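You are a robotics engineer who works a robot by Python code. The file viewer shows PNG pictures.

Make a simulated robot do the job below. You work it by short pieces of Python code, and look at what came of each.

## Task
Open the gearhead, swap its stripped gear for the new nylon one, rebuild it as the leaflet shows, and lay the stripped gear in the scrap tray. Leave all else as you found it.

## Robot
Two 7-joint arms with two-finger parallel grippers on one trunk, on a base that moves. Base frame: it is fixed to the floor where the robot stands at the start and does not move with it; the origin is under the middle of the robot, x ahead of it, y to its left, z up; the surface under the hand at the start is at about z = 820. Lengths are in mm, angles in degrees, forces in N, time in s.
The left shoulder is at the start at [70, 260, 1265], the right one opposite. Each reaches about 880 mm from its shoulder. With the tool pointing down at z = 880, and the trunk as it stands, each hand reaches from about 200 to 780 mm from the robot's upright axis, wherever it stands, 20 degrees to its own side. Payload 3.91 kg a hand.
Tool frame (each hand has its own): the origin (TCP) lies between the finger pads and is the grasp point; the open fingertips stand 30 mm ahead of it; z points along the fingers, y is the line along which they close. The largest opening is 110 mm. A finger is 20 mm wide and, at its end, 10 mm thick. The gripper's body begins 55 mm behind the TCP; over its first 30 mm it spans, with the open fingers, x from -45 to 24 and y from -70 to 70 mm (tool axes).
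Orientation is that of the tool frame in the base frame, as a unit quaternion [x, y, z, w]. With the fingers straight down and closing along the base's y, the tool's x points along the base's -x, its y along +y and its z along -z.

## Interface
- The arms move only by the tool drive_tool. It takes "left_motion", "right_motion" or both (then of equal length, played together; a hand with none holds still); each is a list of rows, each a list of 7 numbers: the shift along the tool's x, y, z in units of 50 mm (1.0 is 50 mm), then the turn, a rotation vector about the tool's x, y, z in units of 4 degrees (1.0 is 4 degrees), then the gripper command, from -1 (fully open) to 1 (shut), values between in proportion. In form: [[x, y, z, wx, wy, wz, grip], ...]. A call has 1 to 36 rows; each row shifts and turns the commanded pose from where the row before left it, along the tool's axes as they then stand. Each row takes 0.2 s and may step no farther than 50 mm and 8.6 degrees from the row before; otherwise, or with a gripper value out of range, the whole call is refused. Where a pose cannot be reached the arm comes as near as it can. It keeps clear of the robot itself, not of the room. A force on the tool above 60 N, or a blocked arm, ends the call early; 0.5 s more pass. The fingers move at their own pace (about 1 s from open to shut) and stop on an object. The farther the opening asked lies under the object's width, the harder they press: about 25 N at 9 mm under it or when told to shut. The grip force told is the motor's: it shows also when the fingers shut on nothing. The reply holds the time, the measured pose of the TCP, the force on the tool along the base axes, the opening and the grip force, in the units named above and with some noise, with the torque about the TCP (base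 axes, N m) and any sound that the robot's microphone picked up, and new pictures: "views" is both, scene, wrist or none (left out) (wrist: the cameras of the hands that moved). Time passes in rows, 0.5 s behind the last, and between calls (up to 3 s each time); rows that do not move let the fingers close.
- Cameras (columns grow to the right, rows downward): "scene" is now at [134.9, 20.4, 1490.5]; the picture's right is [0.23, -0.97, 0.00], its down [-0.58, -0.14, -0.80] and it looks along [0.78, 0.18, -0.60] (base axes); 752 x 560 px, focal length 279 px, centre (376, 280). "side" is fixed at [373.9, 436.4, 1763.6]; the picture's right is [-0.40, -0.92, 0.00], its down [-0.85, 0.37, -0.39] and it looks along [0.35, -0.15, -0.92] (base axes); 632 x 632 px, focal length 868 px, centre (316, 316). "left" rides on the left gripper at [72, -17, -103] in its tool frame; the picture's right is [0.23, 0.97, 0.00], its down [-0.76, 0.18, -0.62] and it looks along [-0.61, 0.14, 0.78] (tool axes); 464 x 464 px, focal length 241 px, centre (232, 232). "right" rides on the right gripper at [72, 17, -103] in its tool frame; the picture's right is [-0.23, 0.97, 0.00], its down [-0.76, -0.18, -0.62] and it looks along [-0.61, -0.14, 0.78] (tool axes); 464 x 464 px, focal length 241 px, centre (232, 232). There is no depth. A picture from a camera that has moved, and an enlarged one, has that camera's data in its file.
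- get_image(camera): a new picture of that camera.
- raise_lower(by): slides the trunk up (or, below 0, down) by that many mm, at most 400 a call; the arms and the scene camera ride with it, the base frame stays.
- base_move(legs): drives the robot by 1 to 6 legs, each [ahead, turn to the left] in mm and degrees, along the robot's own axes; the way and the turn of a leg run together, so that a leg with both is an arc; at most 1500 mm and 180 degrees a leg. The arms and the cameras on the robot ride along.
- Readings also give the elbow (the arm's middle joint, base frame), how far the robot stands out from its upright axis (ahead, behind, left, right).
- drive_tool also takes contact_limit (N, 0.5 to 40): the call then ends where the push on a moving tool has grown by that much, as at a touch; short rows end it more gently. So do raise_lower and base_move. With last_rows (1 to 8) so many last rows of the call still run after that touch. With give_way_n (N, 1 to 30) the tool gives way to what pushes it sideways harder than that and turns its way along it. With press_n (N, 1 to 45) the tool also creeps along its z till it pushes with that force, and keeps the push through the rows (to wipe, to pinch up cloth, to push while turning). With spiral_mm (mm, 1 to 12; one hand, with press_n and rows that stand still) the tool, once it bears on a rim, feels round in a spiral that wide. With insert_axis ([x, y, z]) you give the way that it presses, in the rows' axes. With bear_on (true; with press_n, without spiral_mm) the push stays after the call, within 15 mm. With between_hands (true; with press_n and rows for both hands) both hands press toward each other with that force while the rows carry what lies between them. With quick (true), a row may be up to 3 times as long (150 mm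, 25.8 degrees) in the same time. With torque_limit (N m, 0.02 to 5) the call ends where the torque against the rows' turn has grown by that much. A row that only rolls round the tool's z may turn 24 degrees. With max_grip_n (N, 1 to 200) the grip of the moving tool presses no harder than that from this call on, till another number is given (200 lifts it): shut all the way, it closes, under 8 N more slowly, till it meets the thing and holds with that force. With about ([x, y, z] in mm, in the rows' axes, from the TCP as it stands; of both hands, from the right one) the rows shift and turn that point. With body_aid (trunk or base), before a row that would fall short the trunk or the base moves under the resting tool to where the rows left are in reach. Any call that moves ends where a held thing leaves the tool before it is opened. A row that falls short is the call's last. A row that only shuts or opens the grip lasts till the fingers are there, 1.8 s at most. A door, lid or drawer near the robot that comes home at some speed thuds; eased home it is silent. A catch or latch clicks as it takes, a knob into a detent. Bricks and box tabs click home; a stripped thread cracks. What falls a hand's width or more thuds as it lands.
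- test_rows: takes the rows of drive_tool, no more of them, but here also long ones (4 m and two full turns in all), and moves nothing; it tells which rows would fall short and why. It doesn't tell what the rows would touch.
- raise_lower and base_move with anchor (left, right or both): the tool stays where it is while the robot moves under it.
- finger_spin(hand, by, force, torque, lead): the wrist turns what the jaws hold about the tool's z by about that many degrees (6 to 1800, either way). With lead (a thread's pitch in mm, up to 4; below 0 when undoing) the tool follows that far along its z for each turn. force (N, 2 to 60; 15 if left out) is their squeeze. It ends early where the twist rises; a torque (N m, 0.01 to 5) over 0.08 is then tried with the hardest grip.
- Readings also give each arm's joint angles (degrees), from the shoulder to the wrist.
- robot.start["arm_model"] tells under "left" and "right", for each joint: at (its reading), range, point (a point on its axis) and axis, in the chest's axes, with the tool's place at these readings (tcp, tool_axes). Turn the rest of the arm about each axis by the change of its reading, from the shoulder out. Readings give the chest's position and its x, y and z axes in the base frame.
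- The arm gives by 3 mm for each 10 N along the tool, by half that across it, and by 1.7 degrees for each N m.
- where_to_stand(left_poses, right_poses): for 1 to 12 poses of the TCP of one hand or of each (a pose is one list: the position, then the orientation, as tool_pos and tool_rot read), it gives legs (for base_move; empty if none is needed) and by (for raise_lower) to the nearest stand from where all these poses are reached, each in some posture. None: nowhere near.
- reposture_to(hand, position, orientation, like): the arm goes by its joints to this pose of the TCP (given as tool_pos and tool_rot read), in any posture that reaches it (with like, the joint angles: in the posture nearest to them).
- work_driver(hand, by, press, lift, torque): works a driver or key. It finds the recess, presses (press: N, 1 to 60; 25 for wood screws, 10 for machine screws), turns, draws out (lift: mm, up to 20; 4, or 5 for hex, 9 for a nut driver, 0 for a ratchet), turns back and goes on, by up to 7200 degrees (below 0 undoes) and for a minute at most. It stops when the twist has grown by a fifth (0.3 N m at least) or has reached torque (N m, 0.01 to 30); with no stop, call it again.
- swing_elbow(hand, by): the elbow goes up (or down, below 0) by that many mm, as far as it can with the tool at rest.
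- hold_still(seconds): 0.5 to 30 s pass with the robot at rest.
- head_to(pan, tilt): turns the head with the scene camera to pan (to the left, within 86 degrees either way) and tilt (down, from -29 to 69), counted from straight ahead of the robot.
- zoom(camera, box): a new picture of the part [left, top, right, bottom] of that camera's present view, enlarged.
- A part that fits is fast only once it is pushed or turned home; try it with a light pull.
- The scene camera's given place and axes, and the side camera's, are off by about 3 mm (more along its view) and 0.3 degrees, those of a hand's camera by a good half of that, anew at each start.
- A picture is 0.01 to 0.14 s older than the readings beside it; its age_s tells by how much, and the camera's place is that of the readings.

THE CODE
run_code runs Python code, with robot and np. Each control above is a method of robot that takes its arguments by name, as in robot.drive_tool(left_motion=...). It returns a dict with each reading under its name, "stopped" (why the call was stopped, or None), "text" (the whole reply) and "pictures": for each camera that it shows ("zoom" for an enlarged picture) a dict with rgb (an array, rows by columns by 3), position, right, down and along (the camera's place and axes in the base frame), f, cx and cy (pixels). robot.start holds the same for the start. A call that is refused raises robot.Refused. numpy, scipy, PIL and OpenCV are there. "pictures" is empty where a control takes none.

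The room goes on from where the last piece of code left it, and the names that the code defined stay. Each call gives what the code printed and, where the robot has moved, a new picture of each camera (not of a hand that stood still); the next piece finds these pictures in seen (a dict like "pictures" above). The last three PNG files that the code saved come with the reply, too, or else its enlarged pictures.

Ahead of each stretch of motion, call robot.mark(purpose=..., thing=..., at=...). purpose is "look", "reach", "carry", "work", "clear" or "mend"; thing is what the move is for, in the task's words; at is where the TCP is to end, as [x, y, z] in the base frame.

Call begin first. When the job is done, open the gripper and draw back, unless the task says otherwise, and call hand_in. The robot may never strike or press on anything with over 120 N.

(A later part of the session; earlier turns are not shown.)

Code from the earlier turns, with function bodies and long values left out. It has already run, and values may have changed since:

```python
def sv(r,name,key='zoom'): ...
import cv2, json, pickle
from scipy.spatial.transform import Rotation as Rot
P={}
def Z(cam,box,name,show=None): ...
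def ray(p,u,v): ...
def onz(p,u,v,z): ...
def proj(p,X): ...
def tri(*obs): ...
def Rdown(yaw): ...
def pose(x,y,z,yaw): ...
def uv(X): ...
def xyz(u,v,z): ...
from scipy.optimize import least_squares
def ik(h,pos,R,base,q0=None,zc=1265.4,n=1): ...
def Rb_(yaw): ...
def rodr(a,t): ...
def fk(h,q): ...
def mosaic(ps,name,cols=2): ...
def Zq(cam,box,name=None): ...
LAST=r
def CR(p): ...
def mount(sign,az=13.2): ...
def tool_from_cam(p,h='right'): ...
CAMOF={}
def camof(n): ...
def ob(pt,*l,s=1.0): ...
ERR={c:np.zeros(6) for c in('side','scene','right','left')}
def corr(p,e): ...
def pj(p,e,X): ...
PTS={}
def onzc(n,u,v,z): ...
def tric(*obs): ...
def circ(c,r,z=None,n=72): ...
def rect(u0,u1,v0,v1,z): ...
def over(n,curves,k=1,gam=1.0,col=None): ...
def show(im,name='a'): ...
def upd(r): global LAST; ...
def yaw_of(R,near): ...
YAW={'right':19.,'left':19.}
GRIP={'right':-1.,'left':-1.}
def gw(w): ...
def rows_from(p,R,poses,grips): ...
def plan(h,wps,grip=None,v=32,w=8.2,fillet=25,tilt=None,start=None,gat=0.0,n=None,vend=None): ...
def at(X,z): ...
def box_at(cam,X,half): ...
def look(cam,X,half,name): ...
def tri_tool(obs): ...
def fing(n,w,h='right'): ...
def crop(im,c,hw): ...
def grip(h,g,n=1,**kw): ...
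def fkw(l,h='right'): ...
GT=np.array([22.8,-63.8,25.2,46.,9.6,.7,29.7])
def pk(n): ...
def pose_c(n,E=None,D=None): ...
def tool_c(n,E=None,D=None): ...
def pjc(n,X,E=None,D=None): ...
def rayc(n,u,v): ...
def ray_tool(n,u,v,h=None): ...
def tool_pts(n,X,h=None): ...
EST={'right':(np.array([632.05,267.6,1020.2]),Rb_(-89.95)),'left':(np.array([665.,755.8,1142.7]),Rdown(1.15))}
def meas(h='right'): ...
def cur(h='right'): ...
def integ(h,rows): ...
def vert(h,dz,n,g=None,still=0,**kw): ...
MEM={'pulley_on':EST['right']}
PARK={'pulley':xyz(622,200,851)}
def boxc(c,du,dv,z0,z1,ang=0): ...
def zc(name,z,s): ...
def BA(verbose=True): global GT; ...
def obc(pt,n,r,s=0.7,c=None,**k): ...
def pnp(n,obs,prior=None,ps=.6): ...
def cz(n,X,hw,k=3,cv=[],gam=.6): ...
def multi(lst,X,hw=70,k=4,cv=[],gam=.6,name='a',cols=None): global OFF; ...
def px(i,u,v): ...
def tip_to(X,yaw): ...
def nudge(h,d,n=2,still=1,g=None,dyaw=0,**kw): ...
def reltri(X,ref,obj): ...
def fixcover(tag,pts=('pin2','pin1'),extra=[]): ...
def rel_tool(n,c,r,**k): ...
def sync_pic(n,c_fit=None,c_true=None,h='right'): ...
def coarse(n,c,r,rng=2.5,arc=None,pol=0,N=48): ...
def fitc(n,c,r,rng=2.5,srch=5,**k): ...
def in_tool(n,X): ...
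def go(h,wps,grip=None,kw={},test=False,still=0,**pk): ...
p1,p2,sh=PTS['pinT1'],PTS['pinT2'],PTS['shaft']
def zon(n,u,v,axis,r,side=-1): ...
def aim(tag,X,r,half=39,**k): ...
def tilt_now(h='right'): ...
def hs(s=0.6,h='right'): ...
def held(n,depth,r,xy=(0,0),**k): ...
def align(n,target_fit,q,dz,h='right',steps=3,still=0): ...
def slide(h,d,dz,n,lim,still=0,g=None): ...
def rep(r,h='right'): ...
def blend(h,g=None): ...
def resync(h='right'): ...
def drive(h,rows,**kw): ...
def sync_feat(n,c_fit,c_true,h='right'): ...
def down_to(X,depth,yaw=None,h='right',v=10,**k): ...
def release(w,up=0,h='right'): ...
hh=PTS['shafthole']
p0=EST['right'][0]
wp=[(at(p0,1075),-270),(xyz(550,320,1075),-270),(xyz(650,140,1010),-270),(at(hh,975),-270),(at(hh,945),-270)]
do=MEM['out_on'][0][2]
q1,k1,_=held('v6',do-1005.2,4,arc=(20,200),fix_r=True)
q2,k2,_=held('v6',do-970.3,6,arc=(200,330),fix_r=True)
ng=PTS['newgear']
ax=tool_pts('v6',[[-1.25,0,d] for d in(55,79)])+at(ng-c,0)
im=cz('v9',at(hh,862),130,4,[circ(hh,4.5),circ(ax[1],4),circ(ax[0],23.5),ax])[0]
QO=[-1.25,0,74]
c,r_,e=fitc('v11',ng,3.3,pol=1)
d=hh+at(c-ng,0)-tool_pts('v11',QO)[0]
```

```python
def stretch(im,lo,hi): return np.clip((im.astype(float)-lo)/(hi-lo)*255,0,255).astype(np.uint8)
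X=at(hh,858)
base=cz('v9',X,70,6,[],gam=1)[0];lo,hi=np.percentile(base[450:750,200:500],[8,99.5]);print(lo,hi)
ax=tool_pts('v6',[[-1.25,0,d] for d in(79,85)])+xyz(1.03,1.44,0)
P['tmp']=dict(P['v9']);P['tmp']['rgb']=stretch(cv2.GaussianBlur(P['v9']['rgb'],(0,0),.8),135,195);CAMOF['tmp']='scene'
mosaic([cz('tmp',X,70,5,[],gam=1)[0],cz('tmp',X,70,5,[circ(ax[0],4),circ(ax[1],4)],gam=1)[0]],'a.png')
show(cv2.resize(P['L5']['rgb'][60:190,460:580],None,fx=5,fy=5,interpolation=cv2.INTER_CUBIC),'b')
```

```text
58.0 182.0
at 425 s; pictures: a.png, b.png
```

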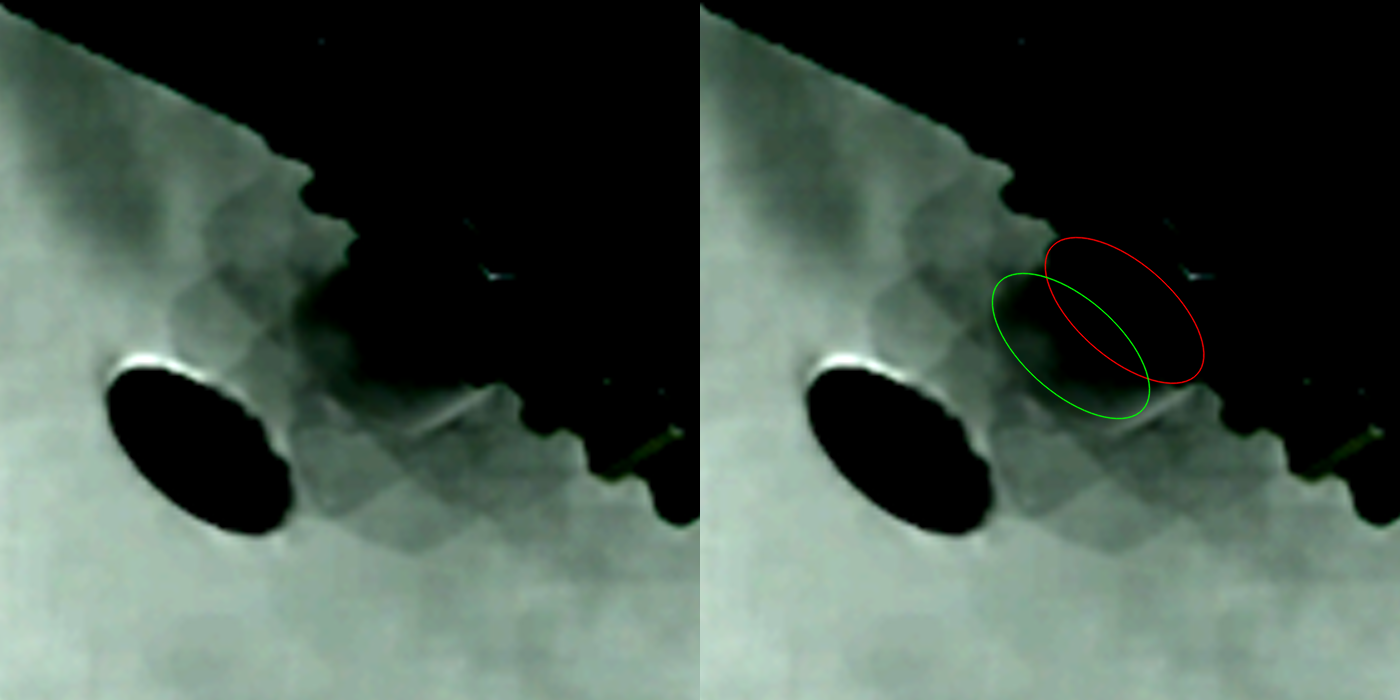

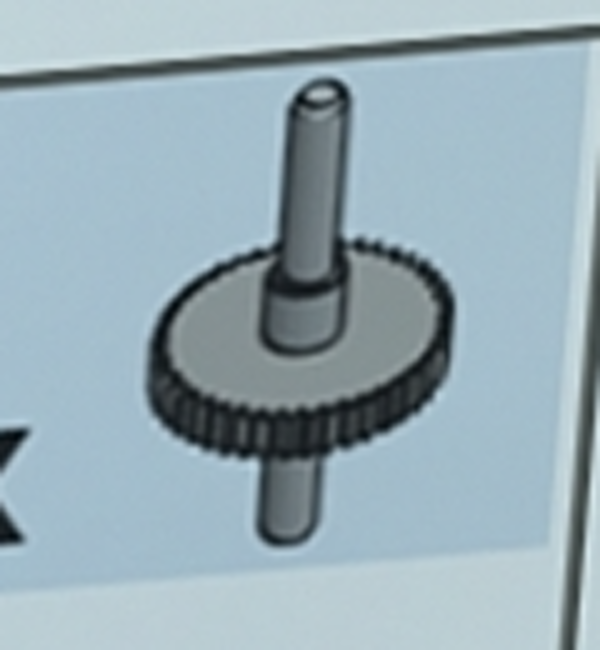

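```python
MEM['out_park']=meas()
robot.mark(purpose='clear',thing='output gear',at=at(hh,955).tolist())
release(28)
p0=EST['right'][0]
robot.mark(purpose='reach',thing='brass gear',at=at(p2,982).tolist())
wp=[(at(p0,975),-270),(xyz(650,150,1005),-270),(xyz(540,335,1035),-270),(at(p2,1035),-270),(at(p2,1002),-270)]
go('right',wp,fillet=[15,50,60,16],still=3)
def fixpins(tag,use=('pinT2','pinT1','thrR'),h='right',show_=True):
    """pose of the hand from pin tops and the threaded hole"""
    obs=[];ims=[]
    for k in use:
        n=tag+k;look(h,PTS[k],39,n)
        if k.startswith('pinT'): X=PTS[k]-[0,0,2.5];c,r_,e=fitc(n,X,2.9,arc=(-10,190),fix_r=True)
        elif k.startswith('thr'): X=PTS[k]-[0,0,.6];c,r_,e=fitc(n,X,3.15,pol=1,fix_r=True)
        elif k=='motor': X=PTS[k];c,r_,e=fitc(n,X,2.0,pol=1,fix_r=True)
        elif k.startswith('bolt'): X=PTS[k];c,r_,e=fitc(n,X,2.0,pol=1,fix_r=True)
        obs.append((X,n,*pjc(n,c)));ims.append((n,circ(c,r_),c,k));print(' ',k,uv(c-X),'e %.2f'%e)
    t,R=pnp(obs[0][1],obs,prior=(EST[h][0]+np.array(LAST[h+'_tool_pos']))/2,ps=.6)
    if show_: mosaic([cz(n,PTS[k],60,3,[circ(PTS[k]-[0,0,2.5 if k.startswith('pinT') else .6 if k.startswith('thr') else 0],{'p':2.9,'t':3.15}.get(k[0],2)),PTS[k]],gam=.8)[0] for n,cu,c,k in ims],'c.png',len(ims))
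    EST[h]=(t,EST[h][1]);return obs[0][1]
n=fixpins('w1')
look('right',at(p2,950),60,'w2');show(over('w2',[circ(p2,8.5,961),circ(p2,23.5,949.5)],2))
```

```text
[425.5] right meas [701.62  84.92 909.19] diff [-1.98 -0.18  1.35] yaw -270.01 tilt [ 0.23 -0.01] F [-0.32  0.    0.8 ] M [-0.01 -0.   -0.01] w 28.0 gf 0.1 q4,7 [106.  65.]
[430.0] right meas [ 520.42  479.49 1002.86] diff [ 0.37 -0.03  0.17] yaw -269.98 tilt [0.15 0.  ] F [-0.22  0.35 -0.1 ] M [-0.01 -0.    0.03] w 28.0 gf 0.0 q4,7 [111. 131.]
  pinT2 [ 0.96 -0.45  0.  ] e 0.05
  pinT1 [ 0.96 -0.    0.  ] e 0.04
  thrR [ 0.87 -1.24  0.  ] e 0.02
pnp d [-0.28  1.36 -1.45  0.02  0.01  0.02] res [ 0.4  0.1 -0.1 -0.9  0.   0.4] tool uv [ 519.41  480.   1001.68]
at 430 s; pictures: scene, right, side, c.png, a.png
```

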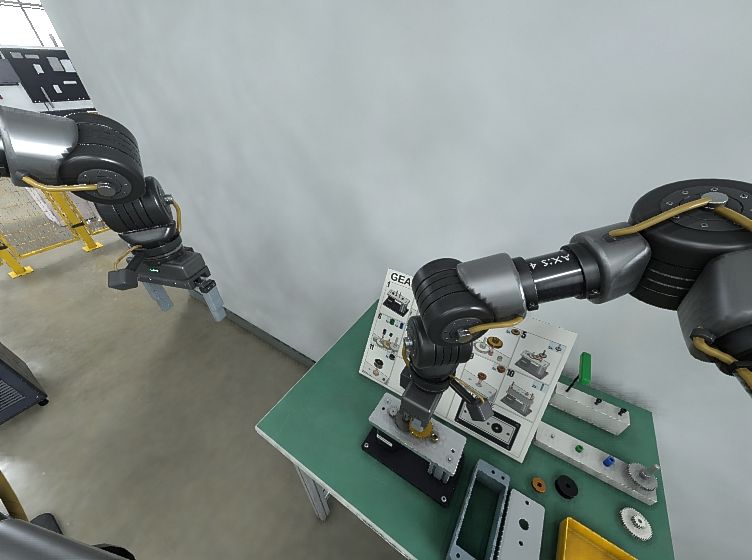

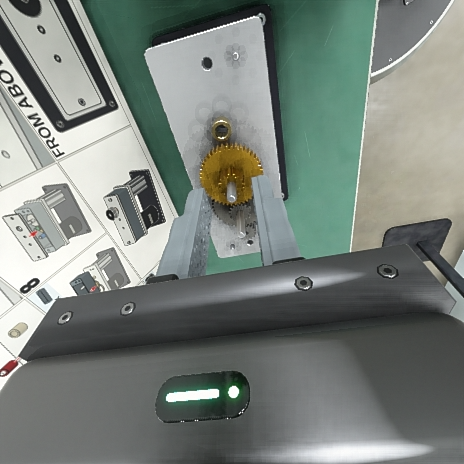

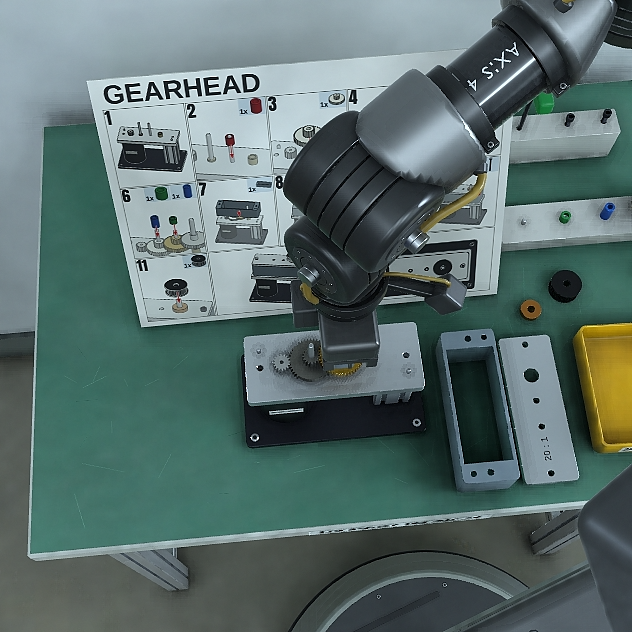

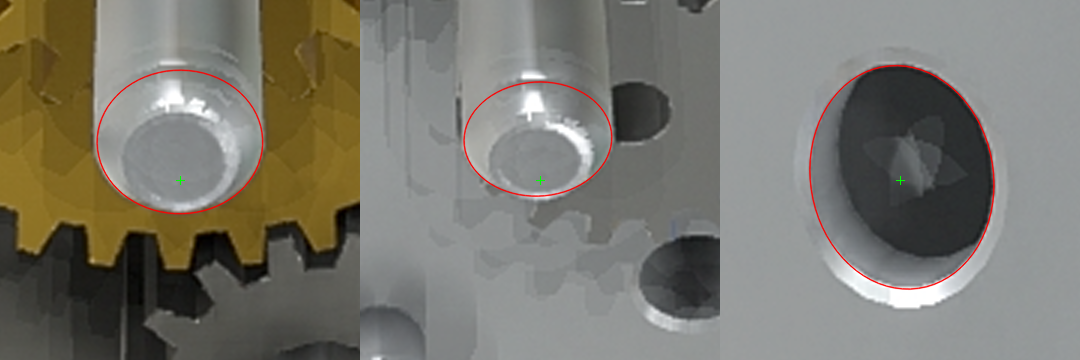

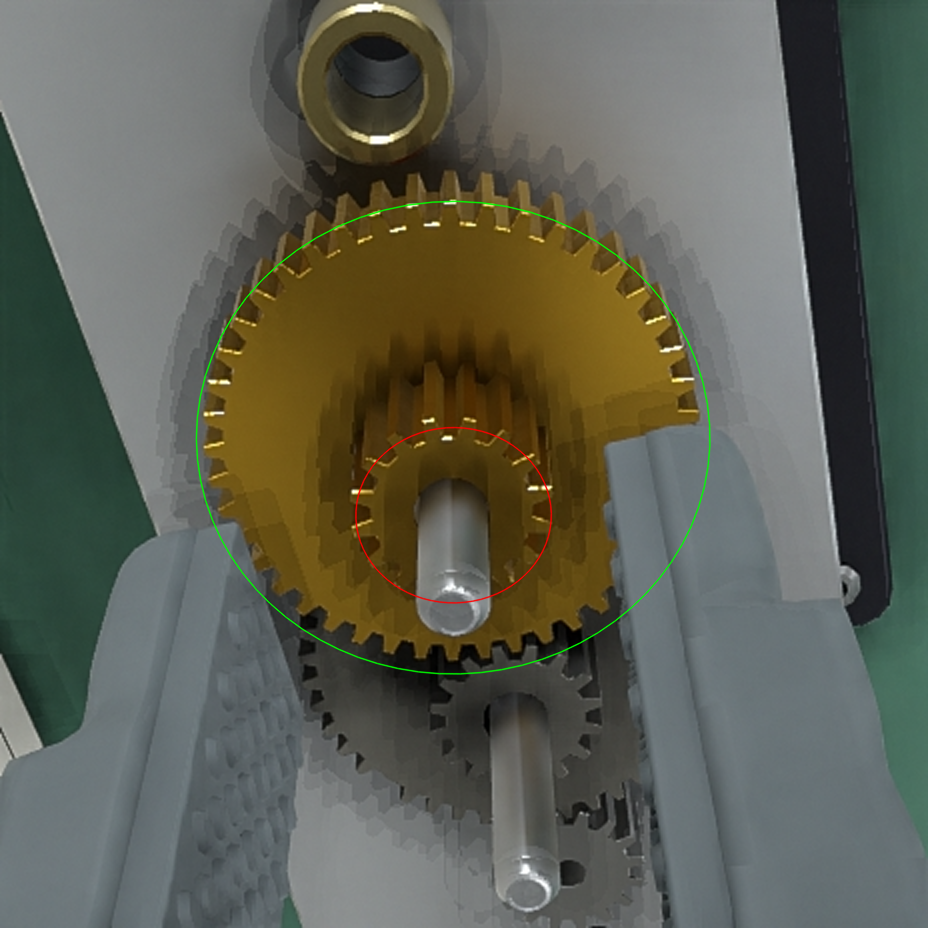

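```python
def repnp(tag,use,uvs,h='right'):
    obs=[]
    for k,(u_,v_) in zip(use,uvs):
        n=tag+k;o=(pjc(n,PTS[k])*3).astype(int)/3-60;obs.append((PTS[k],n,o[0]+(u_%360)/3,o[1]+v_/3))
    t,R=pnp(obs[0][1],obs,prior=(EST[h][0]+np.array(LAST[h+'_tool_pos']))/2,ps=.6);EST[h]=(t,EST[h][1]);return t,R
repnp('w1',('pinT2','pinT1','thrR'),[(174,159),(535,160),(902,178)])
down_to(at(p2,952.3)+xyz(-.3,0,0),30,still=1)
grip('right',1.0);MEM['brass_on']=meas()
look('right',at(p2,950),60,'w3')
PARK['brass']=xyz(624,143,861)
robot.mark(purpose='carry',thing='brass gear',at=PARK['brass'].tolist())
r=vert('right',44,10,contact_limit=6)
look('side',at(p1,940),52,'w4');look('right',at(p2,990),60,'w5')
mosaic([over('w3',[]),over('w5',[]),cv2.resize(P['w4']['rgb'],(464,464))],'a.png',3)
```

```text
pnp d [-0.4   1.48 -0.1  -0.01  0.    0.04] res [ 0.8  0.6 -0.  -0.3 -0.5 -0.2] tool uv [ 519.26  480.04 1003.  ]
[431.5] right meas [518.45 480.25 983.57] diff [0.14 0.64 1.27] yaw -270.03 tilt [ 0.22 -0.  ] F [-0.67 -0.22  0.  ] M [0.   0.   0.06] w 28.0 gf 0.1 q4,7 [110. 130.]
[432.1] right meas [518.86 480.6  983.81] diff [0.55 0.99 1.51] yaw -270.01 tilt [0.22 0.02] F [-0.41  0.29  0.4 ] M [-0.03 -0.03  0.01] w 14.8 gf 24.8 q4,7 [110. 130.]
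[434.5] right meas [ 518.84  479.53 1026.22] diff [ 0.53 -0.07 -0.08] yaw -270.01 tilt [0.18 0.02] F [-0.07 -0.44 -2.  ] M [ 0.02 -0.    0.03] w 14.8 gf 24.9 q4,7 [112. 131.]
at 435 s; pictures: scene, right, side, a.png
```

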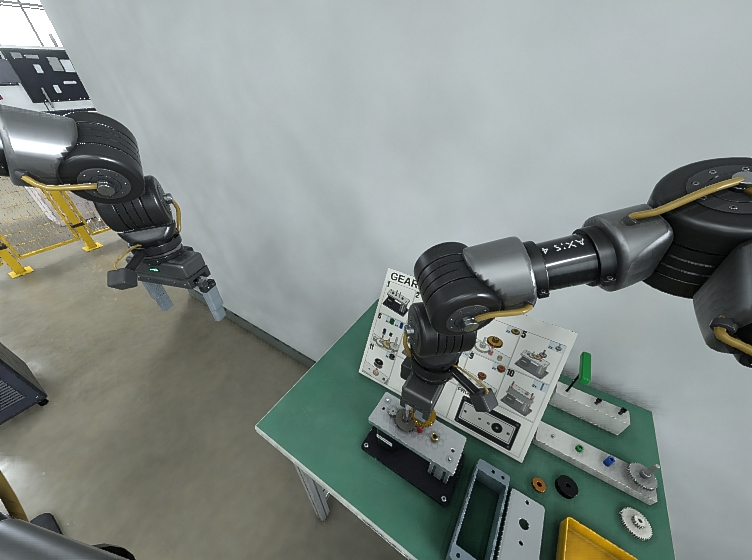

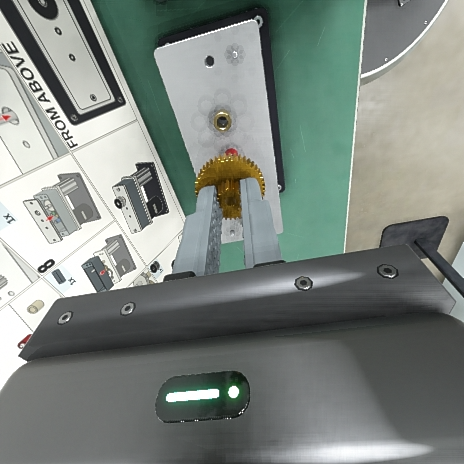

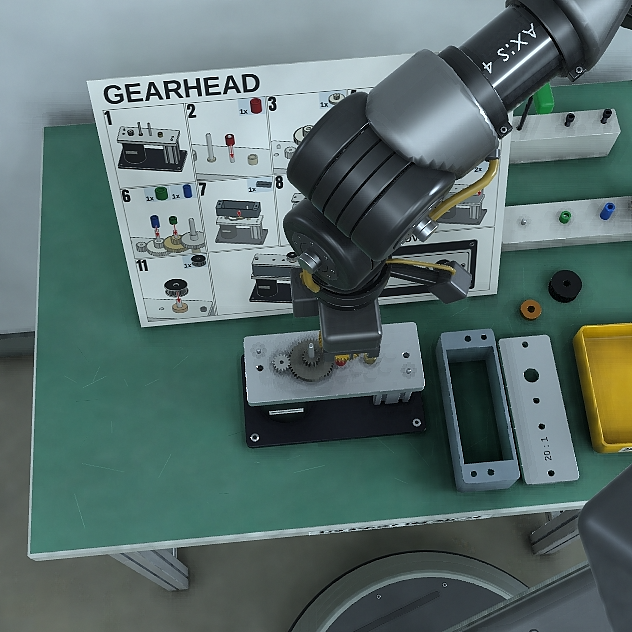

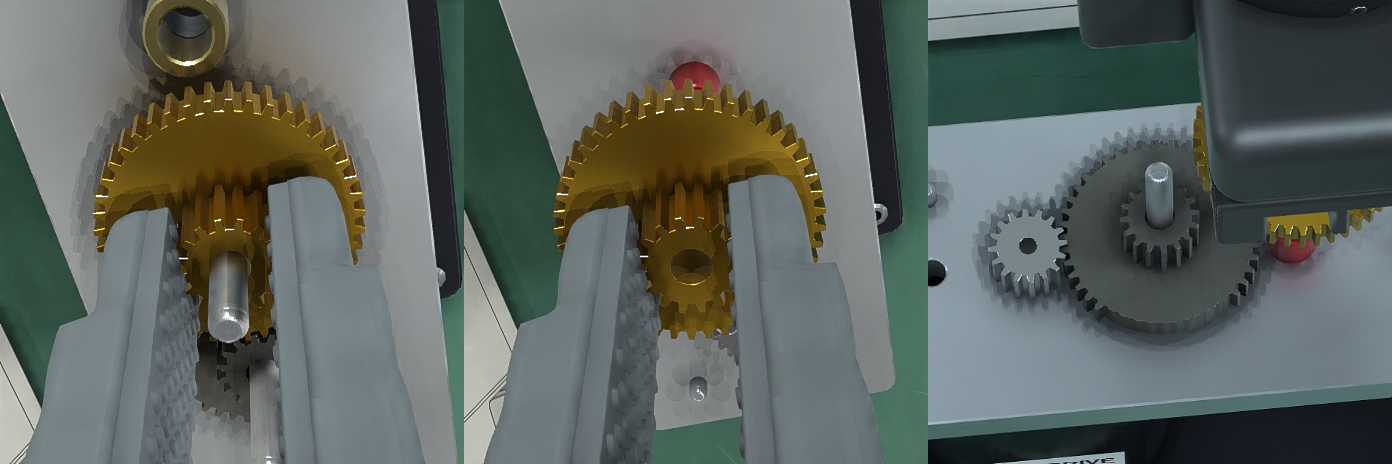

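```python
p0=EST['right'][0]
wp=[(at(p0,1040),-270),(xyz(550,320,1035),-270),(at(PARK['brass'],940),-270),(at(PARK['brass'],868),-270)]
go('right',wp,fillet=[7,70,35])
vert('right',-11,9,contact_limit=3.5)
look('right',at(PARK['brass'],835),55,'w6');look('right',ng,50,'w7');look('side',at(p1,940),52,'w8')
mosaic([over('w6',[]),over('w7',[ng])],'a.png');show(P['w8']['rgb'],'b')
print(LAST['left_joint angles'],uv(meas('left')[0]))
EST['left']=meas('left')
for yaw in (0,-45,-90,45,90):
    print(yaw,end=' ');go('left',[(xyz(500,640,1080),yaw*.7),(at(p1,1040),yaw),(at(p1,971),yaw)],test=True)
```

```text
[438.4] right meas [622.86 144.63 867.79] diff [-0.23  0.33 -0.04] yaw -270.04 tilt [ 0.22 -0.04] F [ 0.16 -0.16 -1.8 ] M [-0.03  0.01  0.  ] w 14.8 gf 25.0 q4,7 [120.  83.]
[440.6] right meas [622.29 143.14 862.2 ] diff [0. 0. 0.] yaw -270.02 tilt [ 0.25 -0.01] F [ 0.4  -1.24 -1.3 ] M [-0.01  0.01  0.04] w 14.8 gf 25.1 q4,7 [119.  82.]
   >> stopped in row 8 (right hand): the force on the tool changed by as much as was asked; the  []
[-27.9, 131.6, 22.1, 113.3, -63.0, 27.8, 138.3] [ 398.83  922.57 1142.09]
0 18 left hand would fall short: row 9, 10, 11, 12, 13, 14, 15, 16, 17 (row 9: joint 1, 2 at its end (1 is at the shoulder); short by 6.0 mm and 0.0 degrees; another posture of the arm reaches the last pose; with body_aid the robot looks for a place from which the rows are in reach)
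-45 18 left hand would fall short: row 9, 10, 11, 12, 13, 14, 15, 16, 17 (row 9: joint 1, 2 at its end (1 is at the shoulder); short by 6.0 mm and 1.0 degrees; another posture of the arm reaches the last pose; with body_aid the robot looks for a place from which the rows are in reach)
-90 19 left hand would fall short: row 10, 11, 12, 13, 14, 15, 16, 17, 18 (row 10: joint 1, 2 at its end (1 is at the shoulder); short by 16.0 mm and 4.0 degrees; another posture of the arm reaches the last pose; with body_aid the robot looks for a place from which the rows are in reach)
45 18 left hand would fall short: row 6, 7, 8, 9, 10, 11, 12, 13, 14, 15, 16 (row 6: joint 7 at its end (1 is at the shoulder); short by 7.0 mm and 0.0 degrees; another posture of the arm reaches the last pose; with body_aid the robot looks for a place from which the rows are in reach)
90 18 left hand would fall short: row 5, 6, 7, 8, 9, 10, 11, 12, 13, 14, 15, 16, 18 (row 5: joint 5, 7 at its end (1 is at the shoulder); short by 20.0 mm and 3.0 degrees; another posture of the arm reaches the last pose; with body_aid the robot looks for a place from which the rows are in reach)
at 441 s; pictures: scene, right, side, a.png, b.png
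```

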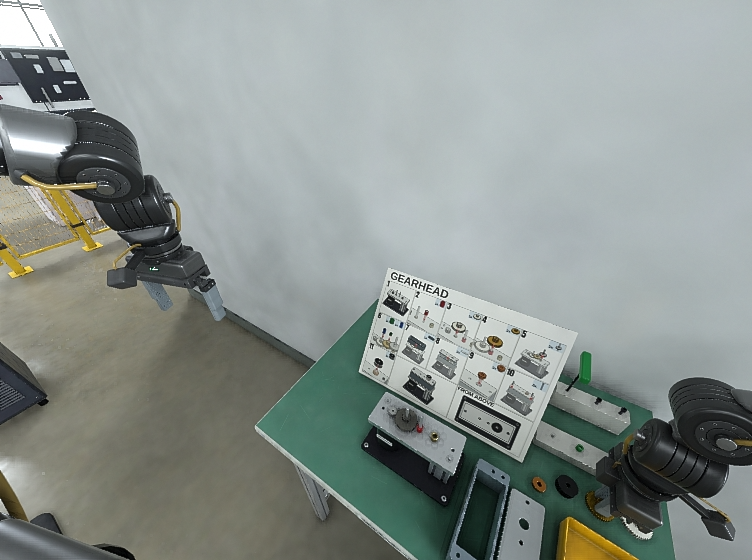

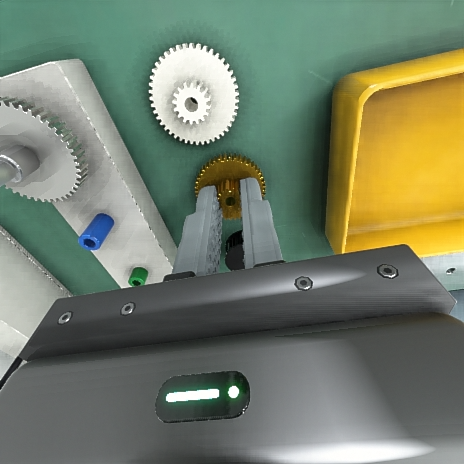

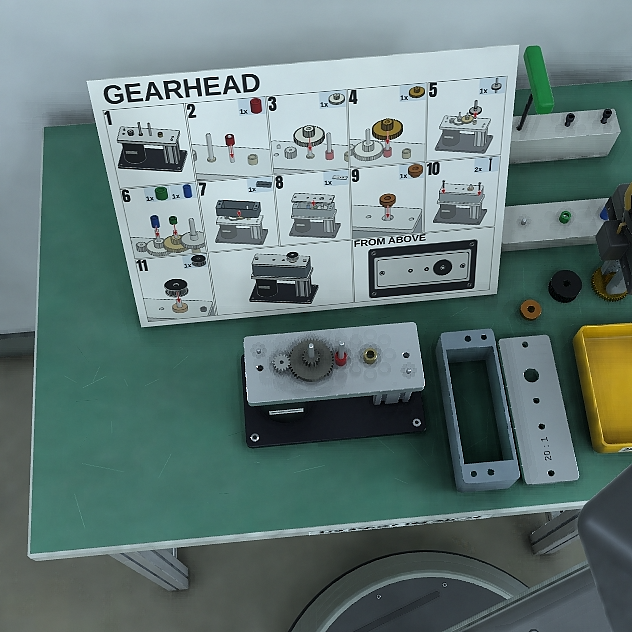

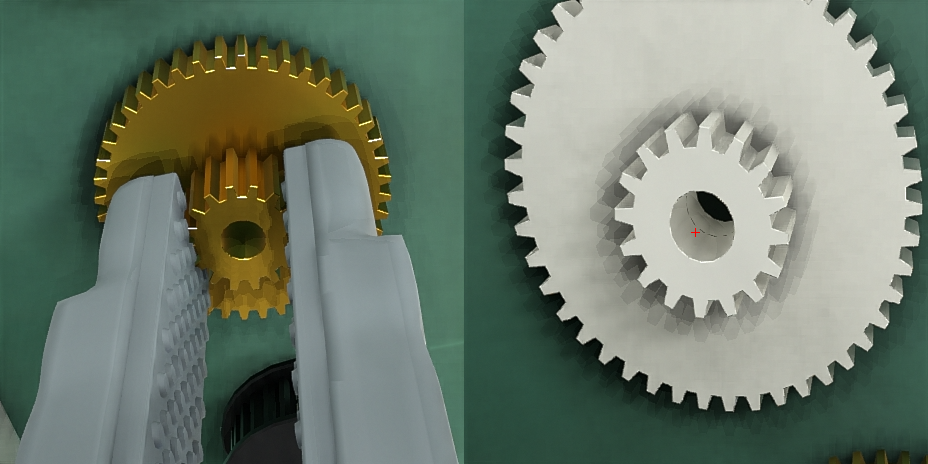

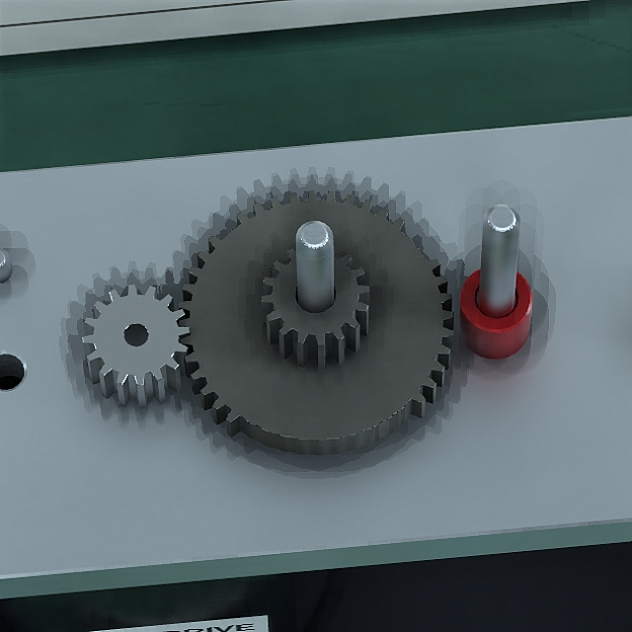

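```python
base=(234.3+2.1,290.6,1.2);zc=LAST['chest position'][2];print(zc)
q0=np.array(LAST['left_joint angles'])
Rz=Rot.from_euler('z',base[2],degrees=True).as_matrix()
for tgt,yaw in [((480,600,1120),-70),((500,540,1090),-70),((440,760,1130),-60)]:
    q1,e,el=ik('left',xyz(*tgt),Rb_(yaw),base,q0=[110,10,-110,115,-62,15,100],zc=zc);print(tgt,q1.round(),round(e,1))
    for s in np.linspace(0,1,9):
        a,R,pts=fk('left',q0+(q1-q0)*s);w=Rz@a+[base[0],base[1],zc];el=Rz@pts[3]+[base[0],base[1],zc]
        print('   ',uv(w).round(),'lean',np.degrees(np.arccos(-R[2,2])).round(),'elbow',uv(el).round())
```

```text
1263.1
(480, 600, 1120) [ 127.   18. -112.  126.  -61.   22.  108.] 0.0
    [ 400.  923. 1142.] lean 0.0 elbow [ 165.  926. 1480.]
    [ 340.  959. 1130.] lean 11.0 elbow [  60.  953. 1433.]
    [ 327.  939. 1086.] lean 25.0 elbow [   9.  972. 1348.]
    [ 366.  876. 1050.] lean 38.0 elbow [  25.  986. 1258.]
    [ 425.  786. 1047.] lean 48.0 elbow [  99.  992. 1201.]
    [ 468.  688. 1069.] lean 49.0 elbow [ 203.  982. 1200.]
    [ 481.  610. 1093.] lean 41.0 elbow [ 302.  949. 1259.]
    [ 477.  577. 1104.] lean 24.0 elbow [ 364.  888. 1361.]
code95:9: RuntimeWarning: invalid value encountered in arccos
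  print('   ',uv(w).round(),'lean',np.degrees(np.arccos(-R[2,2])).round(),'elbow',uv(el).round())
    [ 480.  600. 1120.] lean nan elbow [ 374.  800. 1474.]
(500, 540, 1090) [ 122.    8. -111.  121.  -60.   19.  113.] 0.0
    [ 400.  923. 1142.] lean 0.0 elbow [ 165.  926. 1480.]
    [ 341.  961. 1123.] lean 12.0 elbow [  59.  956. 1425.]
    [ 334.  939. 1072.] lean 27.0 elbow [  12.  976. 1331.]
    [ 381.  870. 1032.] lean 41.0 elbow [  37.  988. 1235.]
    [ 447.  768. 1030.] lean 51.0 elbow [ 122.  987. 1176.]
    [ 492.  656. 1056.] lean 52.0 elbow [ 236.  967. 1176.]
    [ 501.  564. 1080.] lean 43.0 elbow [ 343.  921. 1239.]
    [ 495.  521. 1085.] lean 25.0 elbow [ 409.  847. 1342.]
    [ 500.  540. 1090.] lean nan elbow [ 419.  746. 1453.]
(440, 760, 1130) [ 133.   41. -123.  128.  -69.   23.   93.] 0.0
    [ 400.  923. 1142.] lean 0.0 elbow [ 165.  926. 1480.]
    [ 331.  965. 1140.] lean 8.0 elbow [  63.  944. 1450.]
    [ 300.  958. 1102.] lean 18.0 elbow [   2.  960. 1383.]
    [ 317.  915. 1061.] lean 29.0 elbow [  -4.  975. 1306.]
    [ 361.  851. 1041.] lean 37.0 elbow [  40.  989. 1250.]
    [ 405.  785. 1046.] lean 39.0 elbow [ 115.  996. 1237.]
    [ 431.  738. 1064.] lean 33.0 elbow [ 193.  989. 1275.]
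    [ 441.  727. 1089.] lean 19.0 elbow [ 248.  962. 1355.]
    [ 440.  760. 1130.] lean nan elbow [ 260.  911. 1457.]
at 441 s; pictures: none, as the robot has not moved
```

```python
MEM['brass_park']=meas()
robot.mark(purpose='clear',thing='brass gear',at=at(PARK['brass'],892).tolist())
release(28)
tg=xyz(490,570,1110);q1,e,_=ik('left',tg,Rb_(-75),base,q0=[110,10,-110,115,-62,15,100],zc=zc);print(q1.round(),e)
robot.mark(purpose='reach',thing='stripped gear',at=at(p1,971).tolist())
r=upd(robot.reposture_to(hand='left',position=tg.tolist(),orientation=Rb_(-75).as_quat().tolist(),like=q1.tolist()))
YAW['left']=-75;resync('left');rep(r,'left');print(LAST['left_joint angles'])
def go2(L,R_,still=0,kw={}):
    """L,R_: (wps, grip, plan keywords)"""
    n=max(len(plan(h,a[0],a[1],**a[2])[0]) for h,a in(('left',L),('right',R_)))
    out={h:plan(h,a[0],a[1],**{**a[2],'n':n}) for h,a in(('left',L),('right',R_))}
    rows={h:o[0]+[[0,0,0,0,0,0,o[2]]]*still for h,o in out.items()}
    t=robot.test_rows(left_motion=rows['left'],right_motion=rows['right'])['text']
    if 'every row is in reach' not in t: raise RuntimeError('not moved: '+t)
    r=upd(robot.drive_tool(left_motion=rows['left'],right_motion=rows['right'],**kw))
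    for h in rows:
        if r['stopped'] or 'out of reach' in r['text']: resync(h)
        else:
            integ(h,rows[h]);YAW[h]=out[h][1]
            if sum(np.linalg.norm(a[:3]) for a in rows[h])*50>60: blend(h);EST[h]=(EST[h][0]+.8*(meas(h)[0]-EST[h][0]),EST[h][1])
        GRIP[h]=out[h][2];rep(r,h)
    return r
p0=EST['right'][0];ng=PTS['newgear']
go2(([(at(p1,1045),-90),(at(p1,1000),-90)],gw(28),dict(fillet=20)),([(at(p0,900),-270),(at(ng,900),-270),(at(ng,878),-270)],None,dict(fillet=[14,10])),still=3)
look('left',at(p1,965),50,'l1');look('right',ng,50,'x1')
c,r_,e=fitc('x1',ng,3.3,pol=1);print(uv(c-ng),r_,e,in_tool('x1',c))
mosaic([over('l1',[p1,circ(p1,8.5,948.7),p2,PTS['motor']],1.5),over('x1',[circ(c,r_)],1.5)],'a.png')
```

```text
[441.1] right meas [622.49 143.2  862.1 ] diff [ 0.21  0.06 -0.1 ] yaw -270.02 tilt [ 0.25 -0.02] F [ 0.69 -0.2   0.1 ] M [-0.02 -0.01  0.04] w 27.7 gf 0.1 q4,7 [119.  82.]
[ 125.   13. -111.  124.  -60.   21.  106.] 0.00022305411318017252
[446.7] left meas [ 490.26  569.73 1109.73] diff [0. 0. 0.] yaw -75.21 tilt [0.12 0.04] F [ 0.78 -0.8   0.  ] M [-0.02 -0.01 -0.01] w 109.9 gf 0.0 q4,7 [124. 106.]
[123.4, 13.1, -109.8, 123.5, -62.4, 21.0, 105.5]
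[448.8] left meas [517.9  509.6  999.96] diff [-0.14 -0.   -0.01] yaw -89.80 tilt [-0.29 -0.11] F [-0.03 -0.22 -0.1 ] M [-0.01 -0.01  0.01] w 27.7 gf 0.1 q4,7 [114.  92.]
[448.8] right meas [628.66  86.11 878.48] diff [-0.03  0.    0.1 ] yaw -270.06 tilt [0.19 0.02] F [-0.41  0.29 -0.9 ] M [-0.03  0.01  0.02] w 27.7 gf 0.0 q4,7 [120.  73.]
[0.32 0.26 0.  ] 3.283970317997735 0.04133959882412719 [-0.61  0.37 38.58]
at 449 s; pictures: scene, right, left, side, a.png
```

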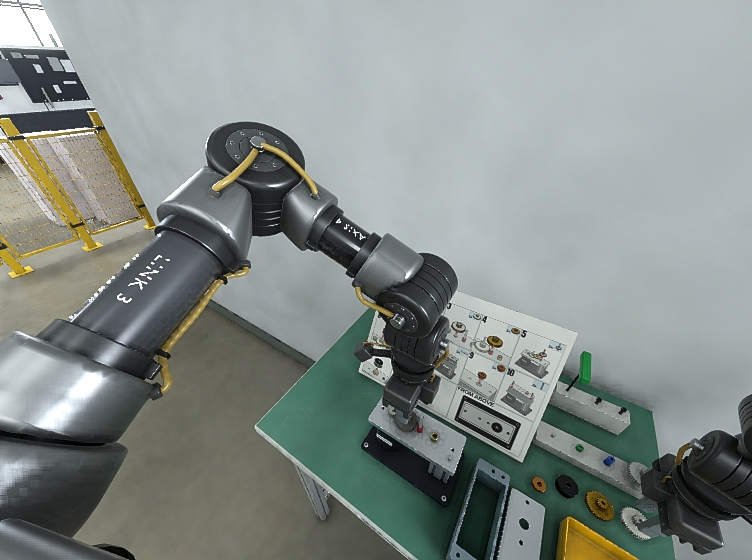

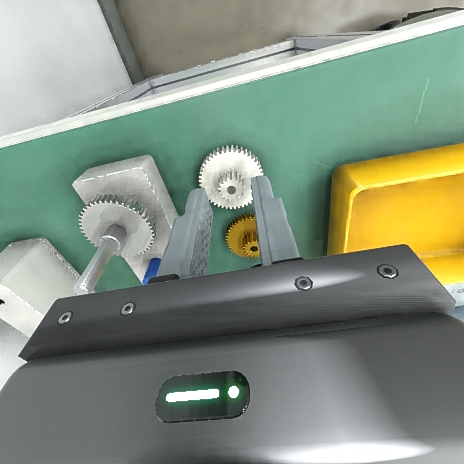

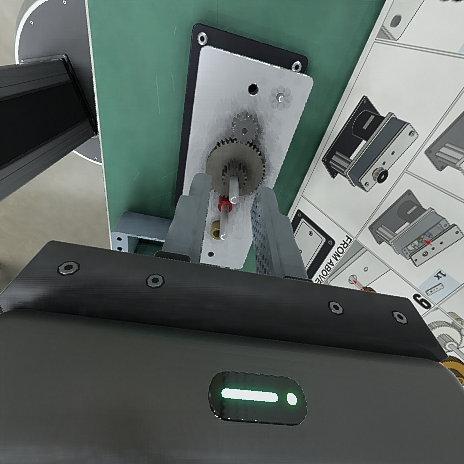

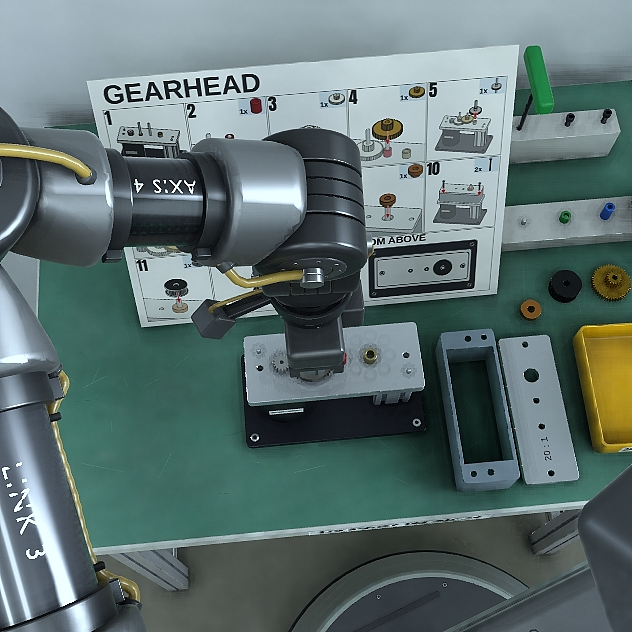

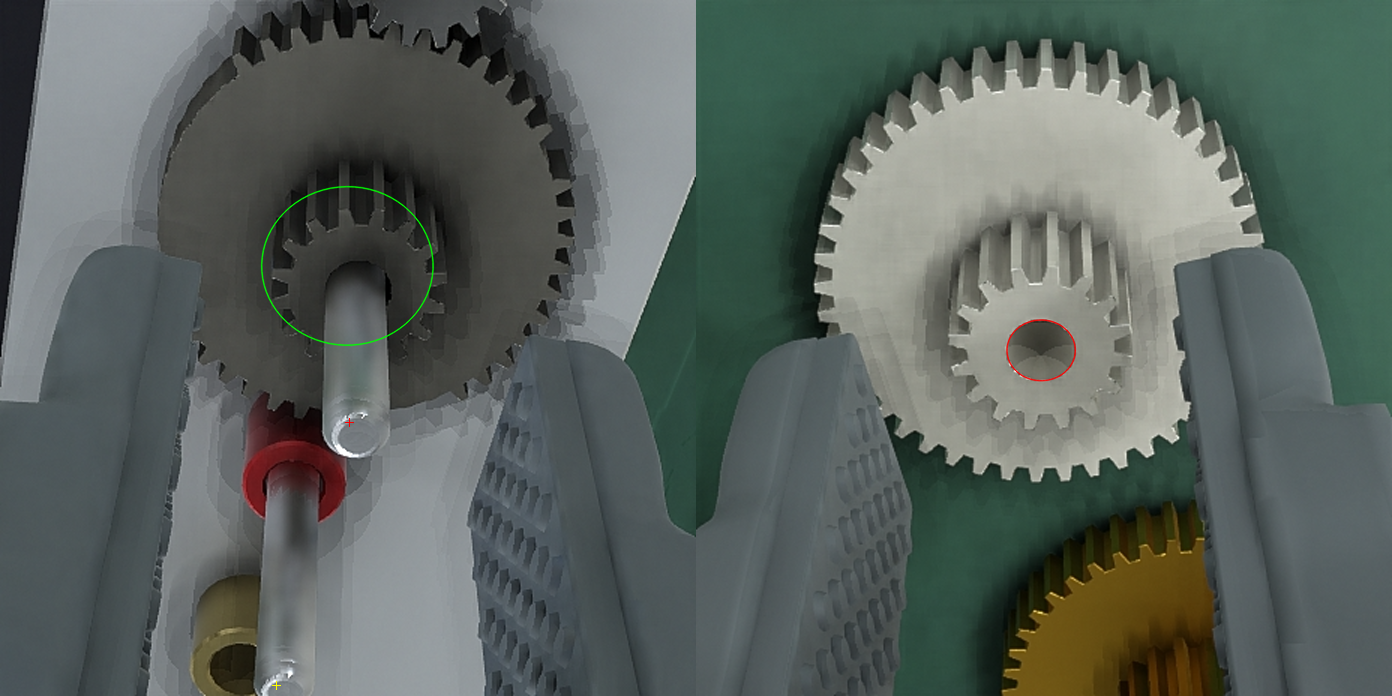

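```python
k=1/1.5;w=27.7
fo=[((GT[4],-(w/2+GT[5]),GT[6]),(201*k,263*k)),((GT[4],w/2+GT[5],GT[6]),(531*k,335*k)),((-GT[4],w/2+GT[5],GT[6]),(468*k,515*k))]
def f(e):
    E={**ERR,'left':e};t,R=tool_c('l1',E);return np.r_[np.concatenate([pjc('l1',t+R@np.array(X),E)-q for X,q in fo])/1.5,e/(.7*np.array([2.5,2.5,4,.25,.25,.25]))]
s=least_squares(f,np.zeros(6));ERR['left']=s.x;print(s.x,s.fun[:6])
cl=onzc('l1',356*k,437*k,p1[2]);print(uv(cl-p1),in_tool('l1',cl),'pinion top z',[uv(onzc('l1',359*k,289*k,z)-cl)[:2] for z in(948.7,950)])
sync_feat('l1',cl,p1,'left');sync_feat('x1',c,ng)
robot.mark(purpose='reach',thing='stripped gear and new nylon gear',at=at(p1,971).tolist())
go2(([(at(p1,971.5),-90)],None,dict(v=10)),([(at(ng,860.6),-270)],None,dict(v=10)),still=1)
look('left',at(p1,965),50,'l2');look('right',ng,50,'x2')
c2,r_,e=fitc('x2',ng,3.3,pol=1);print(in_tool('x2',c2))
mosaic([over('l2',[tool_pts('l2',[0,0,971.5-978.3])[0]],1.2),over('x2',[circ(c2,r_)],1.2)],'a.png')
```

```text
[ 0.03 -1.31 -0.58  0.05  0.03 -0.05] [-0.38  0.29 -0.29  0.02  0.74 -0.43]
[0.58 0.49 0.  ] [ 0.84  1.04 21.55] pinion top z [array([ 0.74, -0.69]), array([ 0.58, -0.07])]
sync uv [517.48 508.93 999.97]
sync uv [629.06  84.97 878.38]
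[450.4] left meas [520.33 510.88 971.52] diff [1.72 1.27 0.02] yaw -89.75 tilt [0.2  0.12] F [ 0.03 -0.1  -0.9 ] M [0.   0.02 0.  ] w 27.7 gf 0.2 q4,7 [112.  91.]
[450.4] right meas [629.26  86.36 860.01] diff [ 0.47  0.26 -0.59] yaw -270.00 tilt [0.14 0.05] F [-0.22 -0.28  0.4 ] M [-0.02 -0.01  0.  ] w 27.7 gf 0.0 q4,7 [117.  71.]
[ 0.28  0.26 20.94]
at 450 s; pictures: scene, right, left, side, a.png
```

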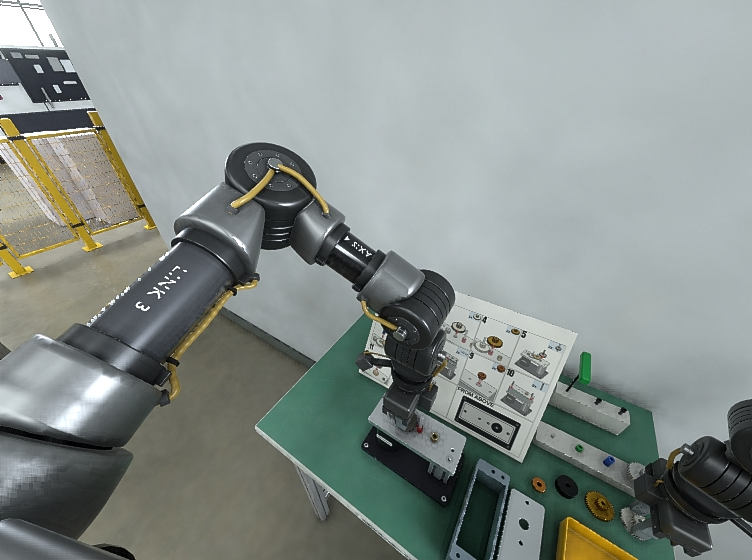

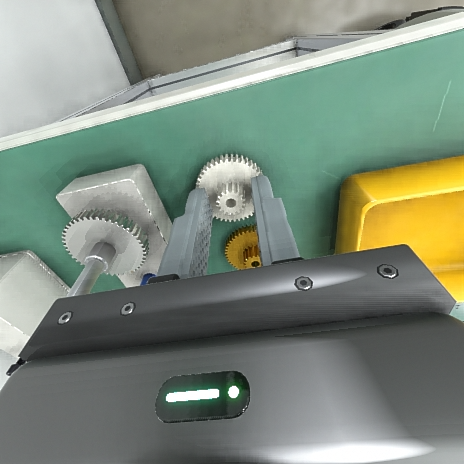

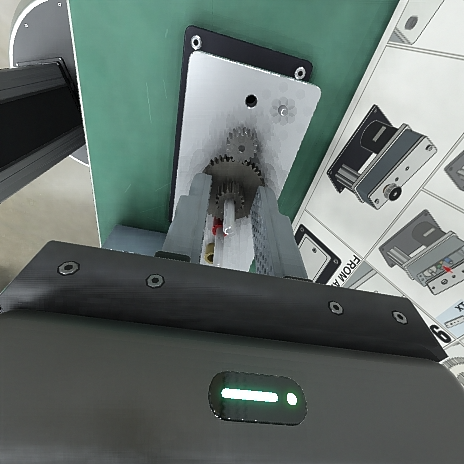

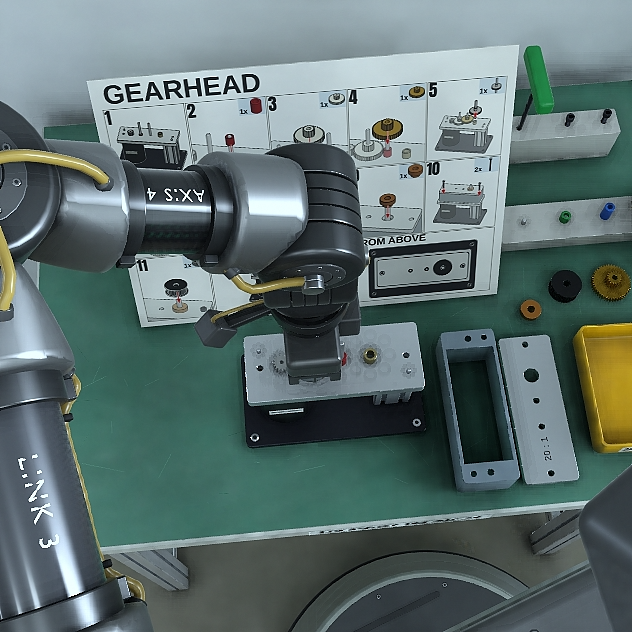

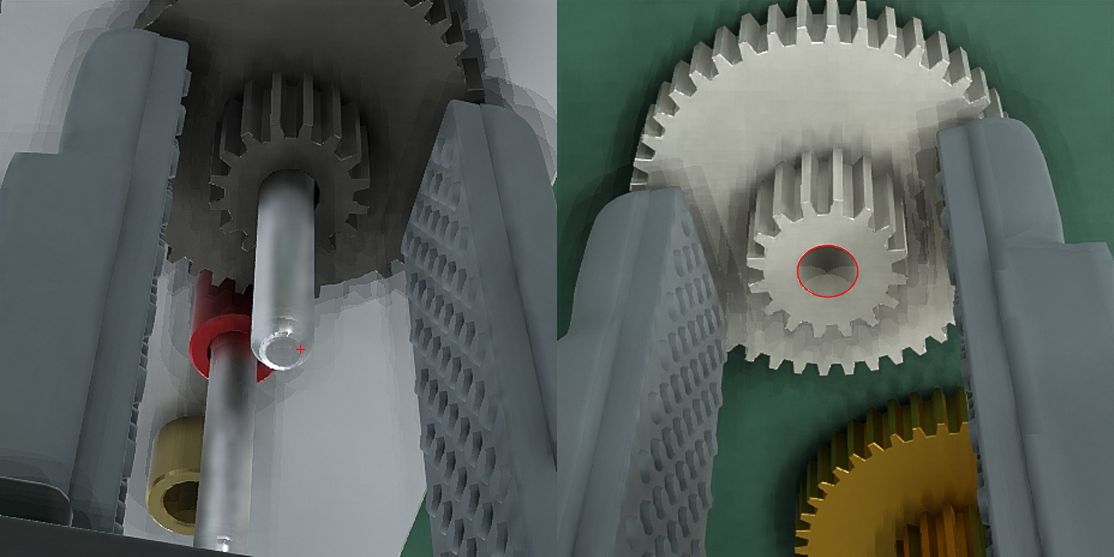

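```python
cl=onzc('l2',282/1.2,351/1.2,p1[2]);ql=in_tool('l2',cl);print(ql)
def both(dl,dr,n,gl,gr,still=0,**kw):
    rows={}
    for h,d,g in(('left',dl,gl),('right',dr,gr)):
        R=EST[h][1];rows[h]=[[*map(float,R.inv().apply(np.array(d,float)/n)/50),0,0,0,g]]*n+[[0,0,0,0,0,0,g]]*still
    r=upd(robot.drive_tool(left_motion=rows['left'],right_motion=rows['right'],**kw))
    for h in rows:
        if r['stopped']: EST[h]=(meas(h)[0],EST[h][1])
        else: integ(h,rows[h])
        GRIP[h]=rows[h][-1][6];rep(r,h)
    return r
both(tool_c('l2')[1]@[0,ql[1]*.8,0],[0,0,0],1,gw(28),gw(28))
both([0,0,0],[0,0,0],1,1.0,1.0);MEM['new_pick']=meas()
robot.mark(purpose='carry',thing='stripped gear and new nylon gear',at=at(p1,1030).tolist())
r=both([0,0,56],[0,0,56],12,1.0,1.0,contact_limit=8)
look('left',at(p1,995),60,'l3');look('right',at(ng,890),50,'x3')
mosaic([over('l3',[],1.2),over('x3',[],1.2)],'a.png')
```

```text
[-0.34 -1.68 -7.13]
[450.9] left meas [518.51 510.2  971.55] diff [1.25 0.6  0.05] yaw -89.75 tilt [0.24 0.02] F [0.1  0.35 1.  ] M [ 0.01 -0.02  0.  ] w 27.7 gf 0.1 q4,7 [112.  91.]
[450.9] right meas [629.25  86.42 860.02] diff [ 0.46  0.32 -0.58] yaw -270.00 tilt [0.15 0.05] F [-0.2  -0.69 -0.9 ] M [ 0.01  0.06 -0.01] w 27.7 gf 0.0 q4,7 [117.  71.]
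[451.7] left meas [518.6  509.88 971.44] diff [ 1.34  0.28 -0.06] yaw -89.75 tilt [0.25 0.03] F [ 0.09 -0.29 -0.4 ] M [0.01 0.   0.  ] w 14.0 gf 24.9 q4,7 [112.  91.]
[451.7] right meas [629.41  86.18 859.83] diff [ 0.62  0.08 -0.77] yaw -270.01 tilt [0.16 0.06] F [-0.15  0.48  0.3 ] M [-0.    0.01 -0.02] w 14.1 gf 24.7 q4,7 [117.  71.]
[454.7] left meas [ 519.03  510.47 1027.94] diff [1.77 0.87 0.44] yaw -89.83 tilt [0.14 0.06] F [-0.13  0.06  0.2 ] M [ 0.01 -0.03  0.  ] w 14.0 gf 24.6 q4,7 [114.  92.]
[454.7] right meas [629.18  86.8  916.22] diff [ 0.39  0.69 -0.38] yaw -270.05 tilt [0.25 0.04] F [ 0.69 -0.2   0.3 ] M [ 0.01 -0.02 -0.03] w 14.1 gf 24.9 q4,7 [123.  76.]
at 455 s; pictures: scene, right, left, side, a.png
```

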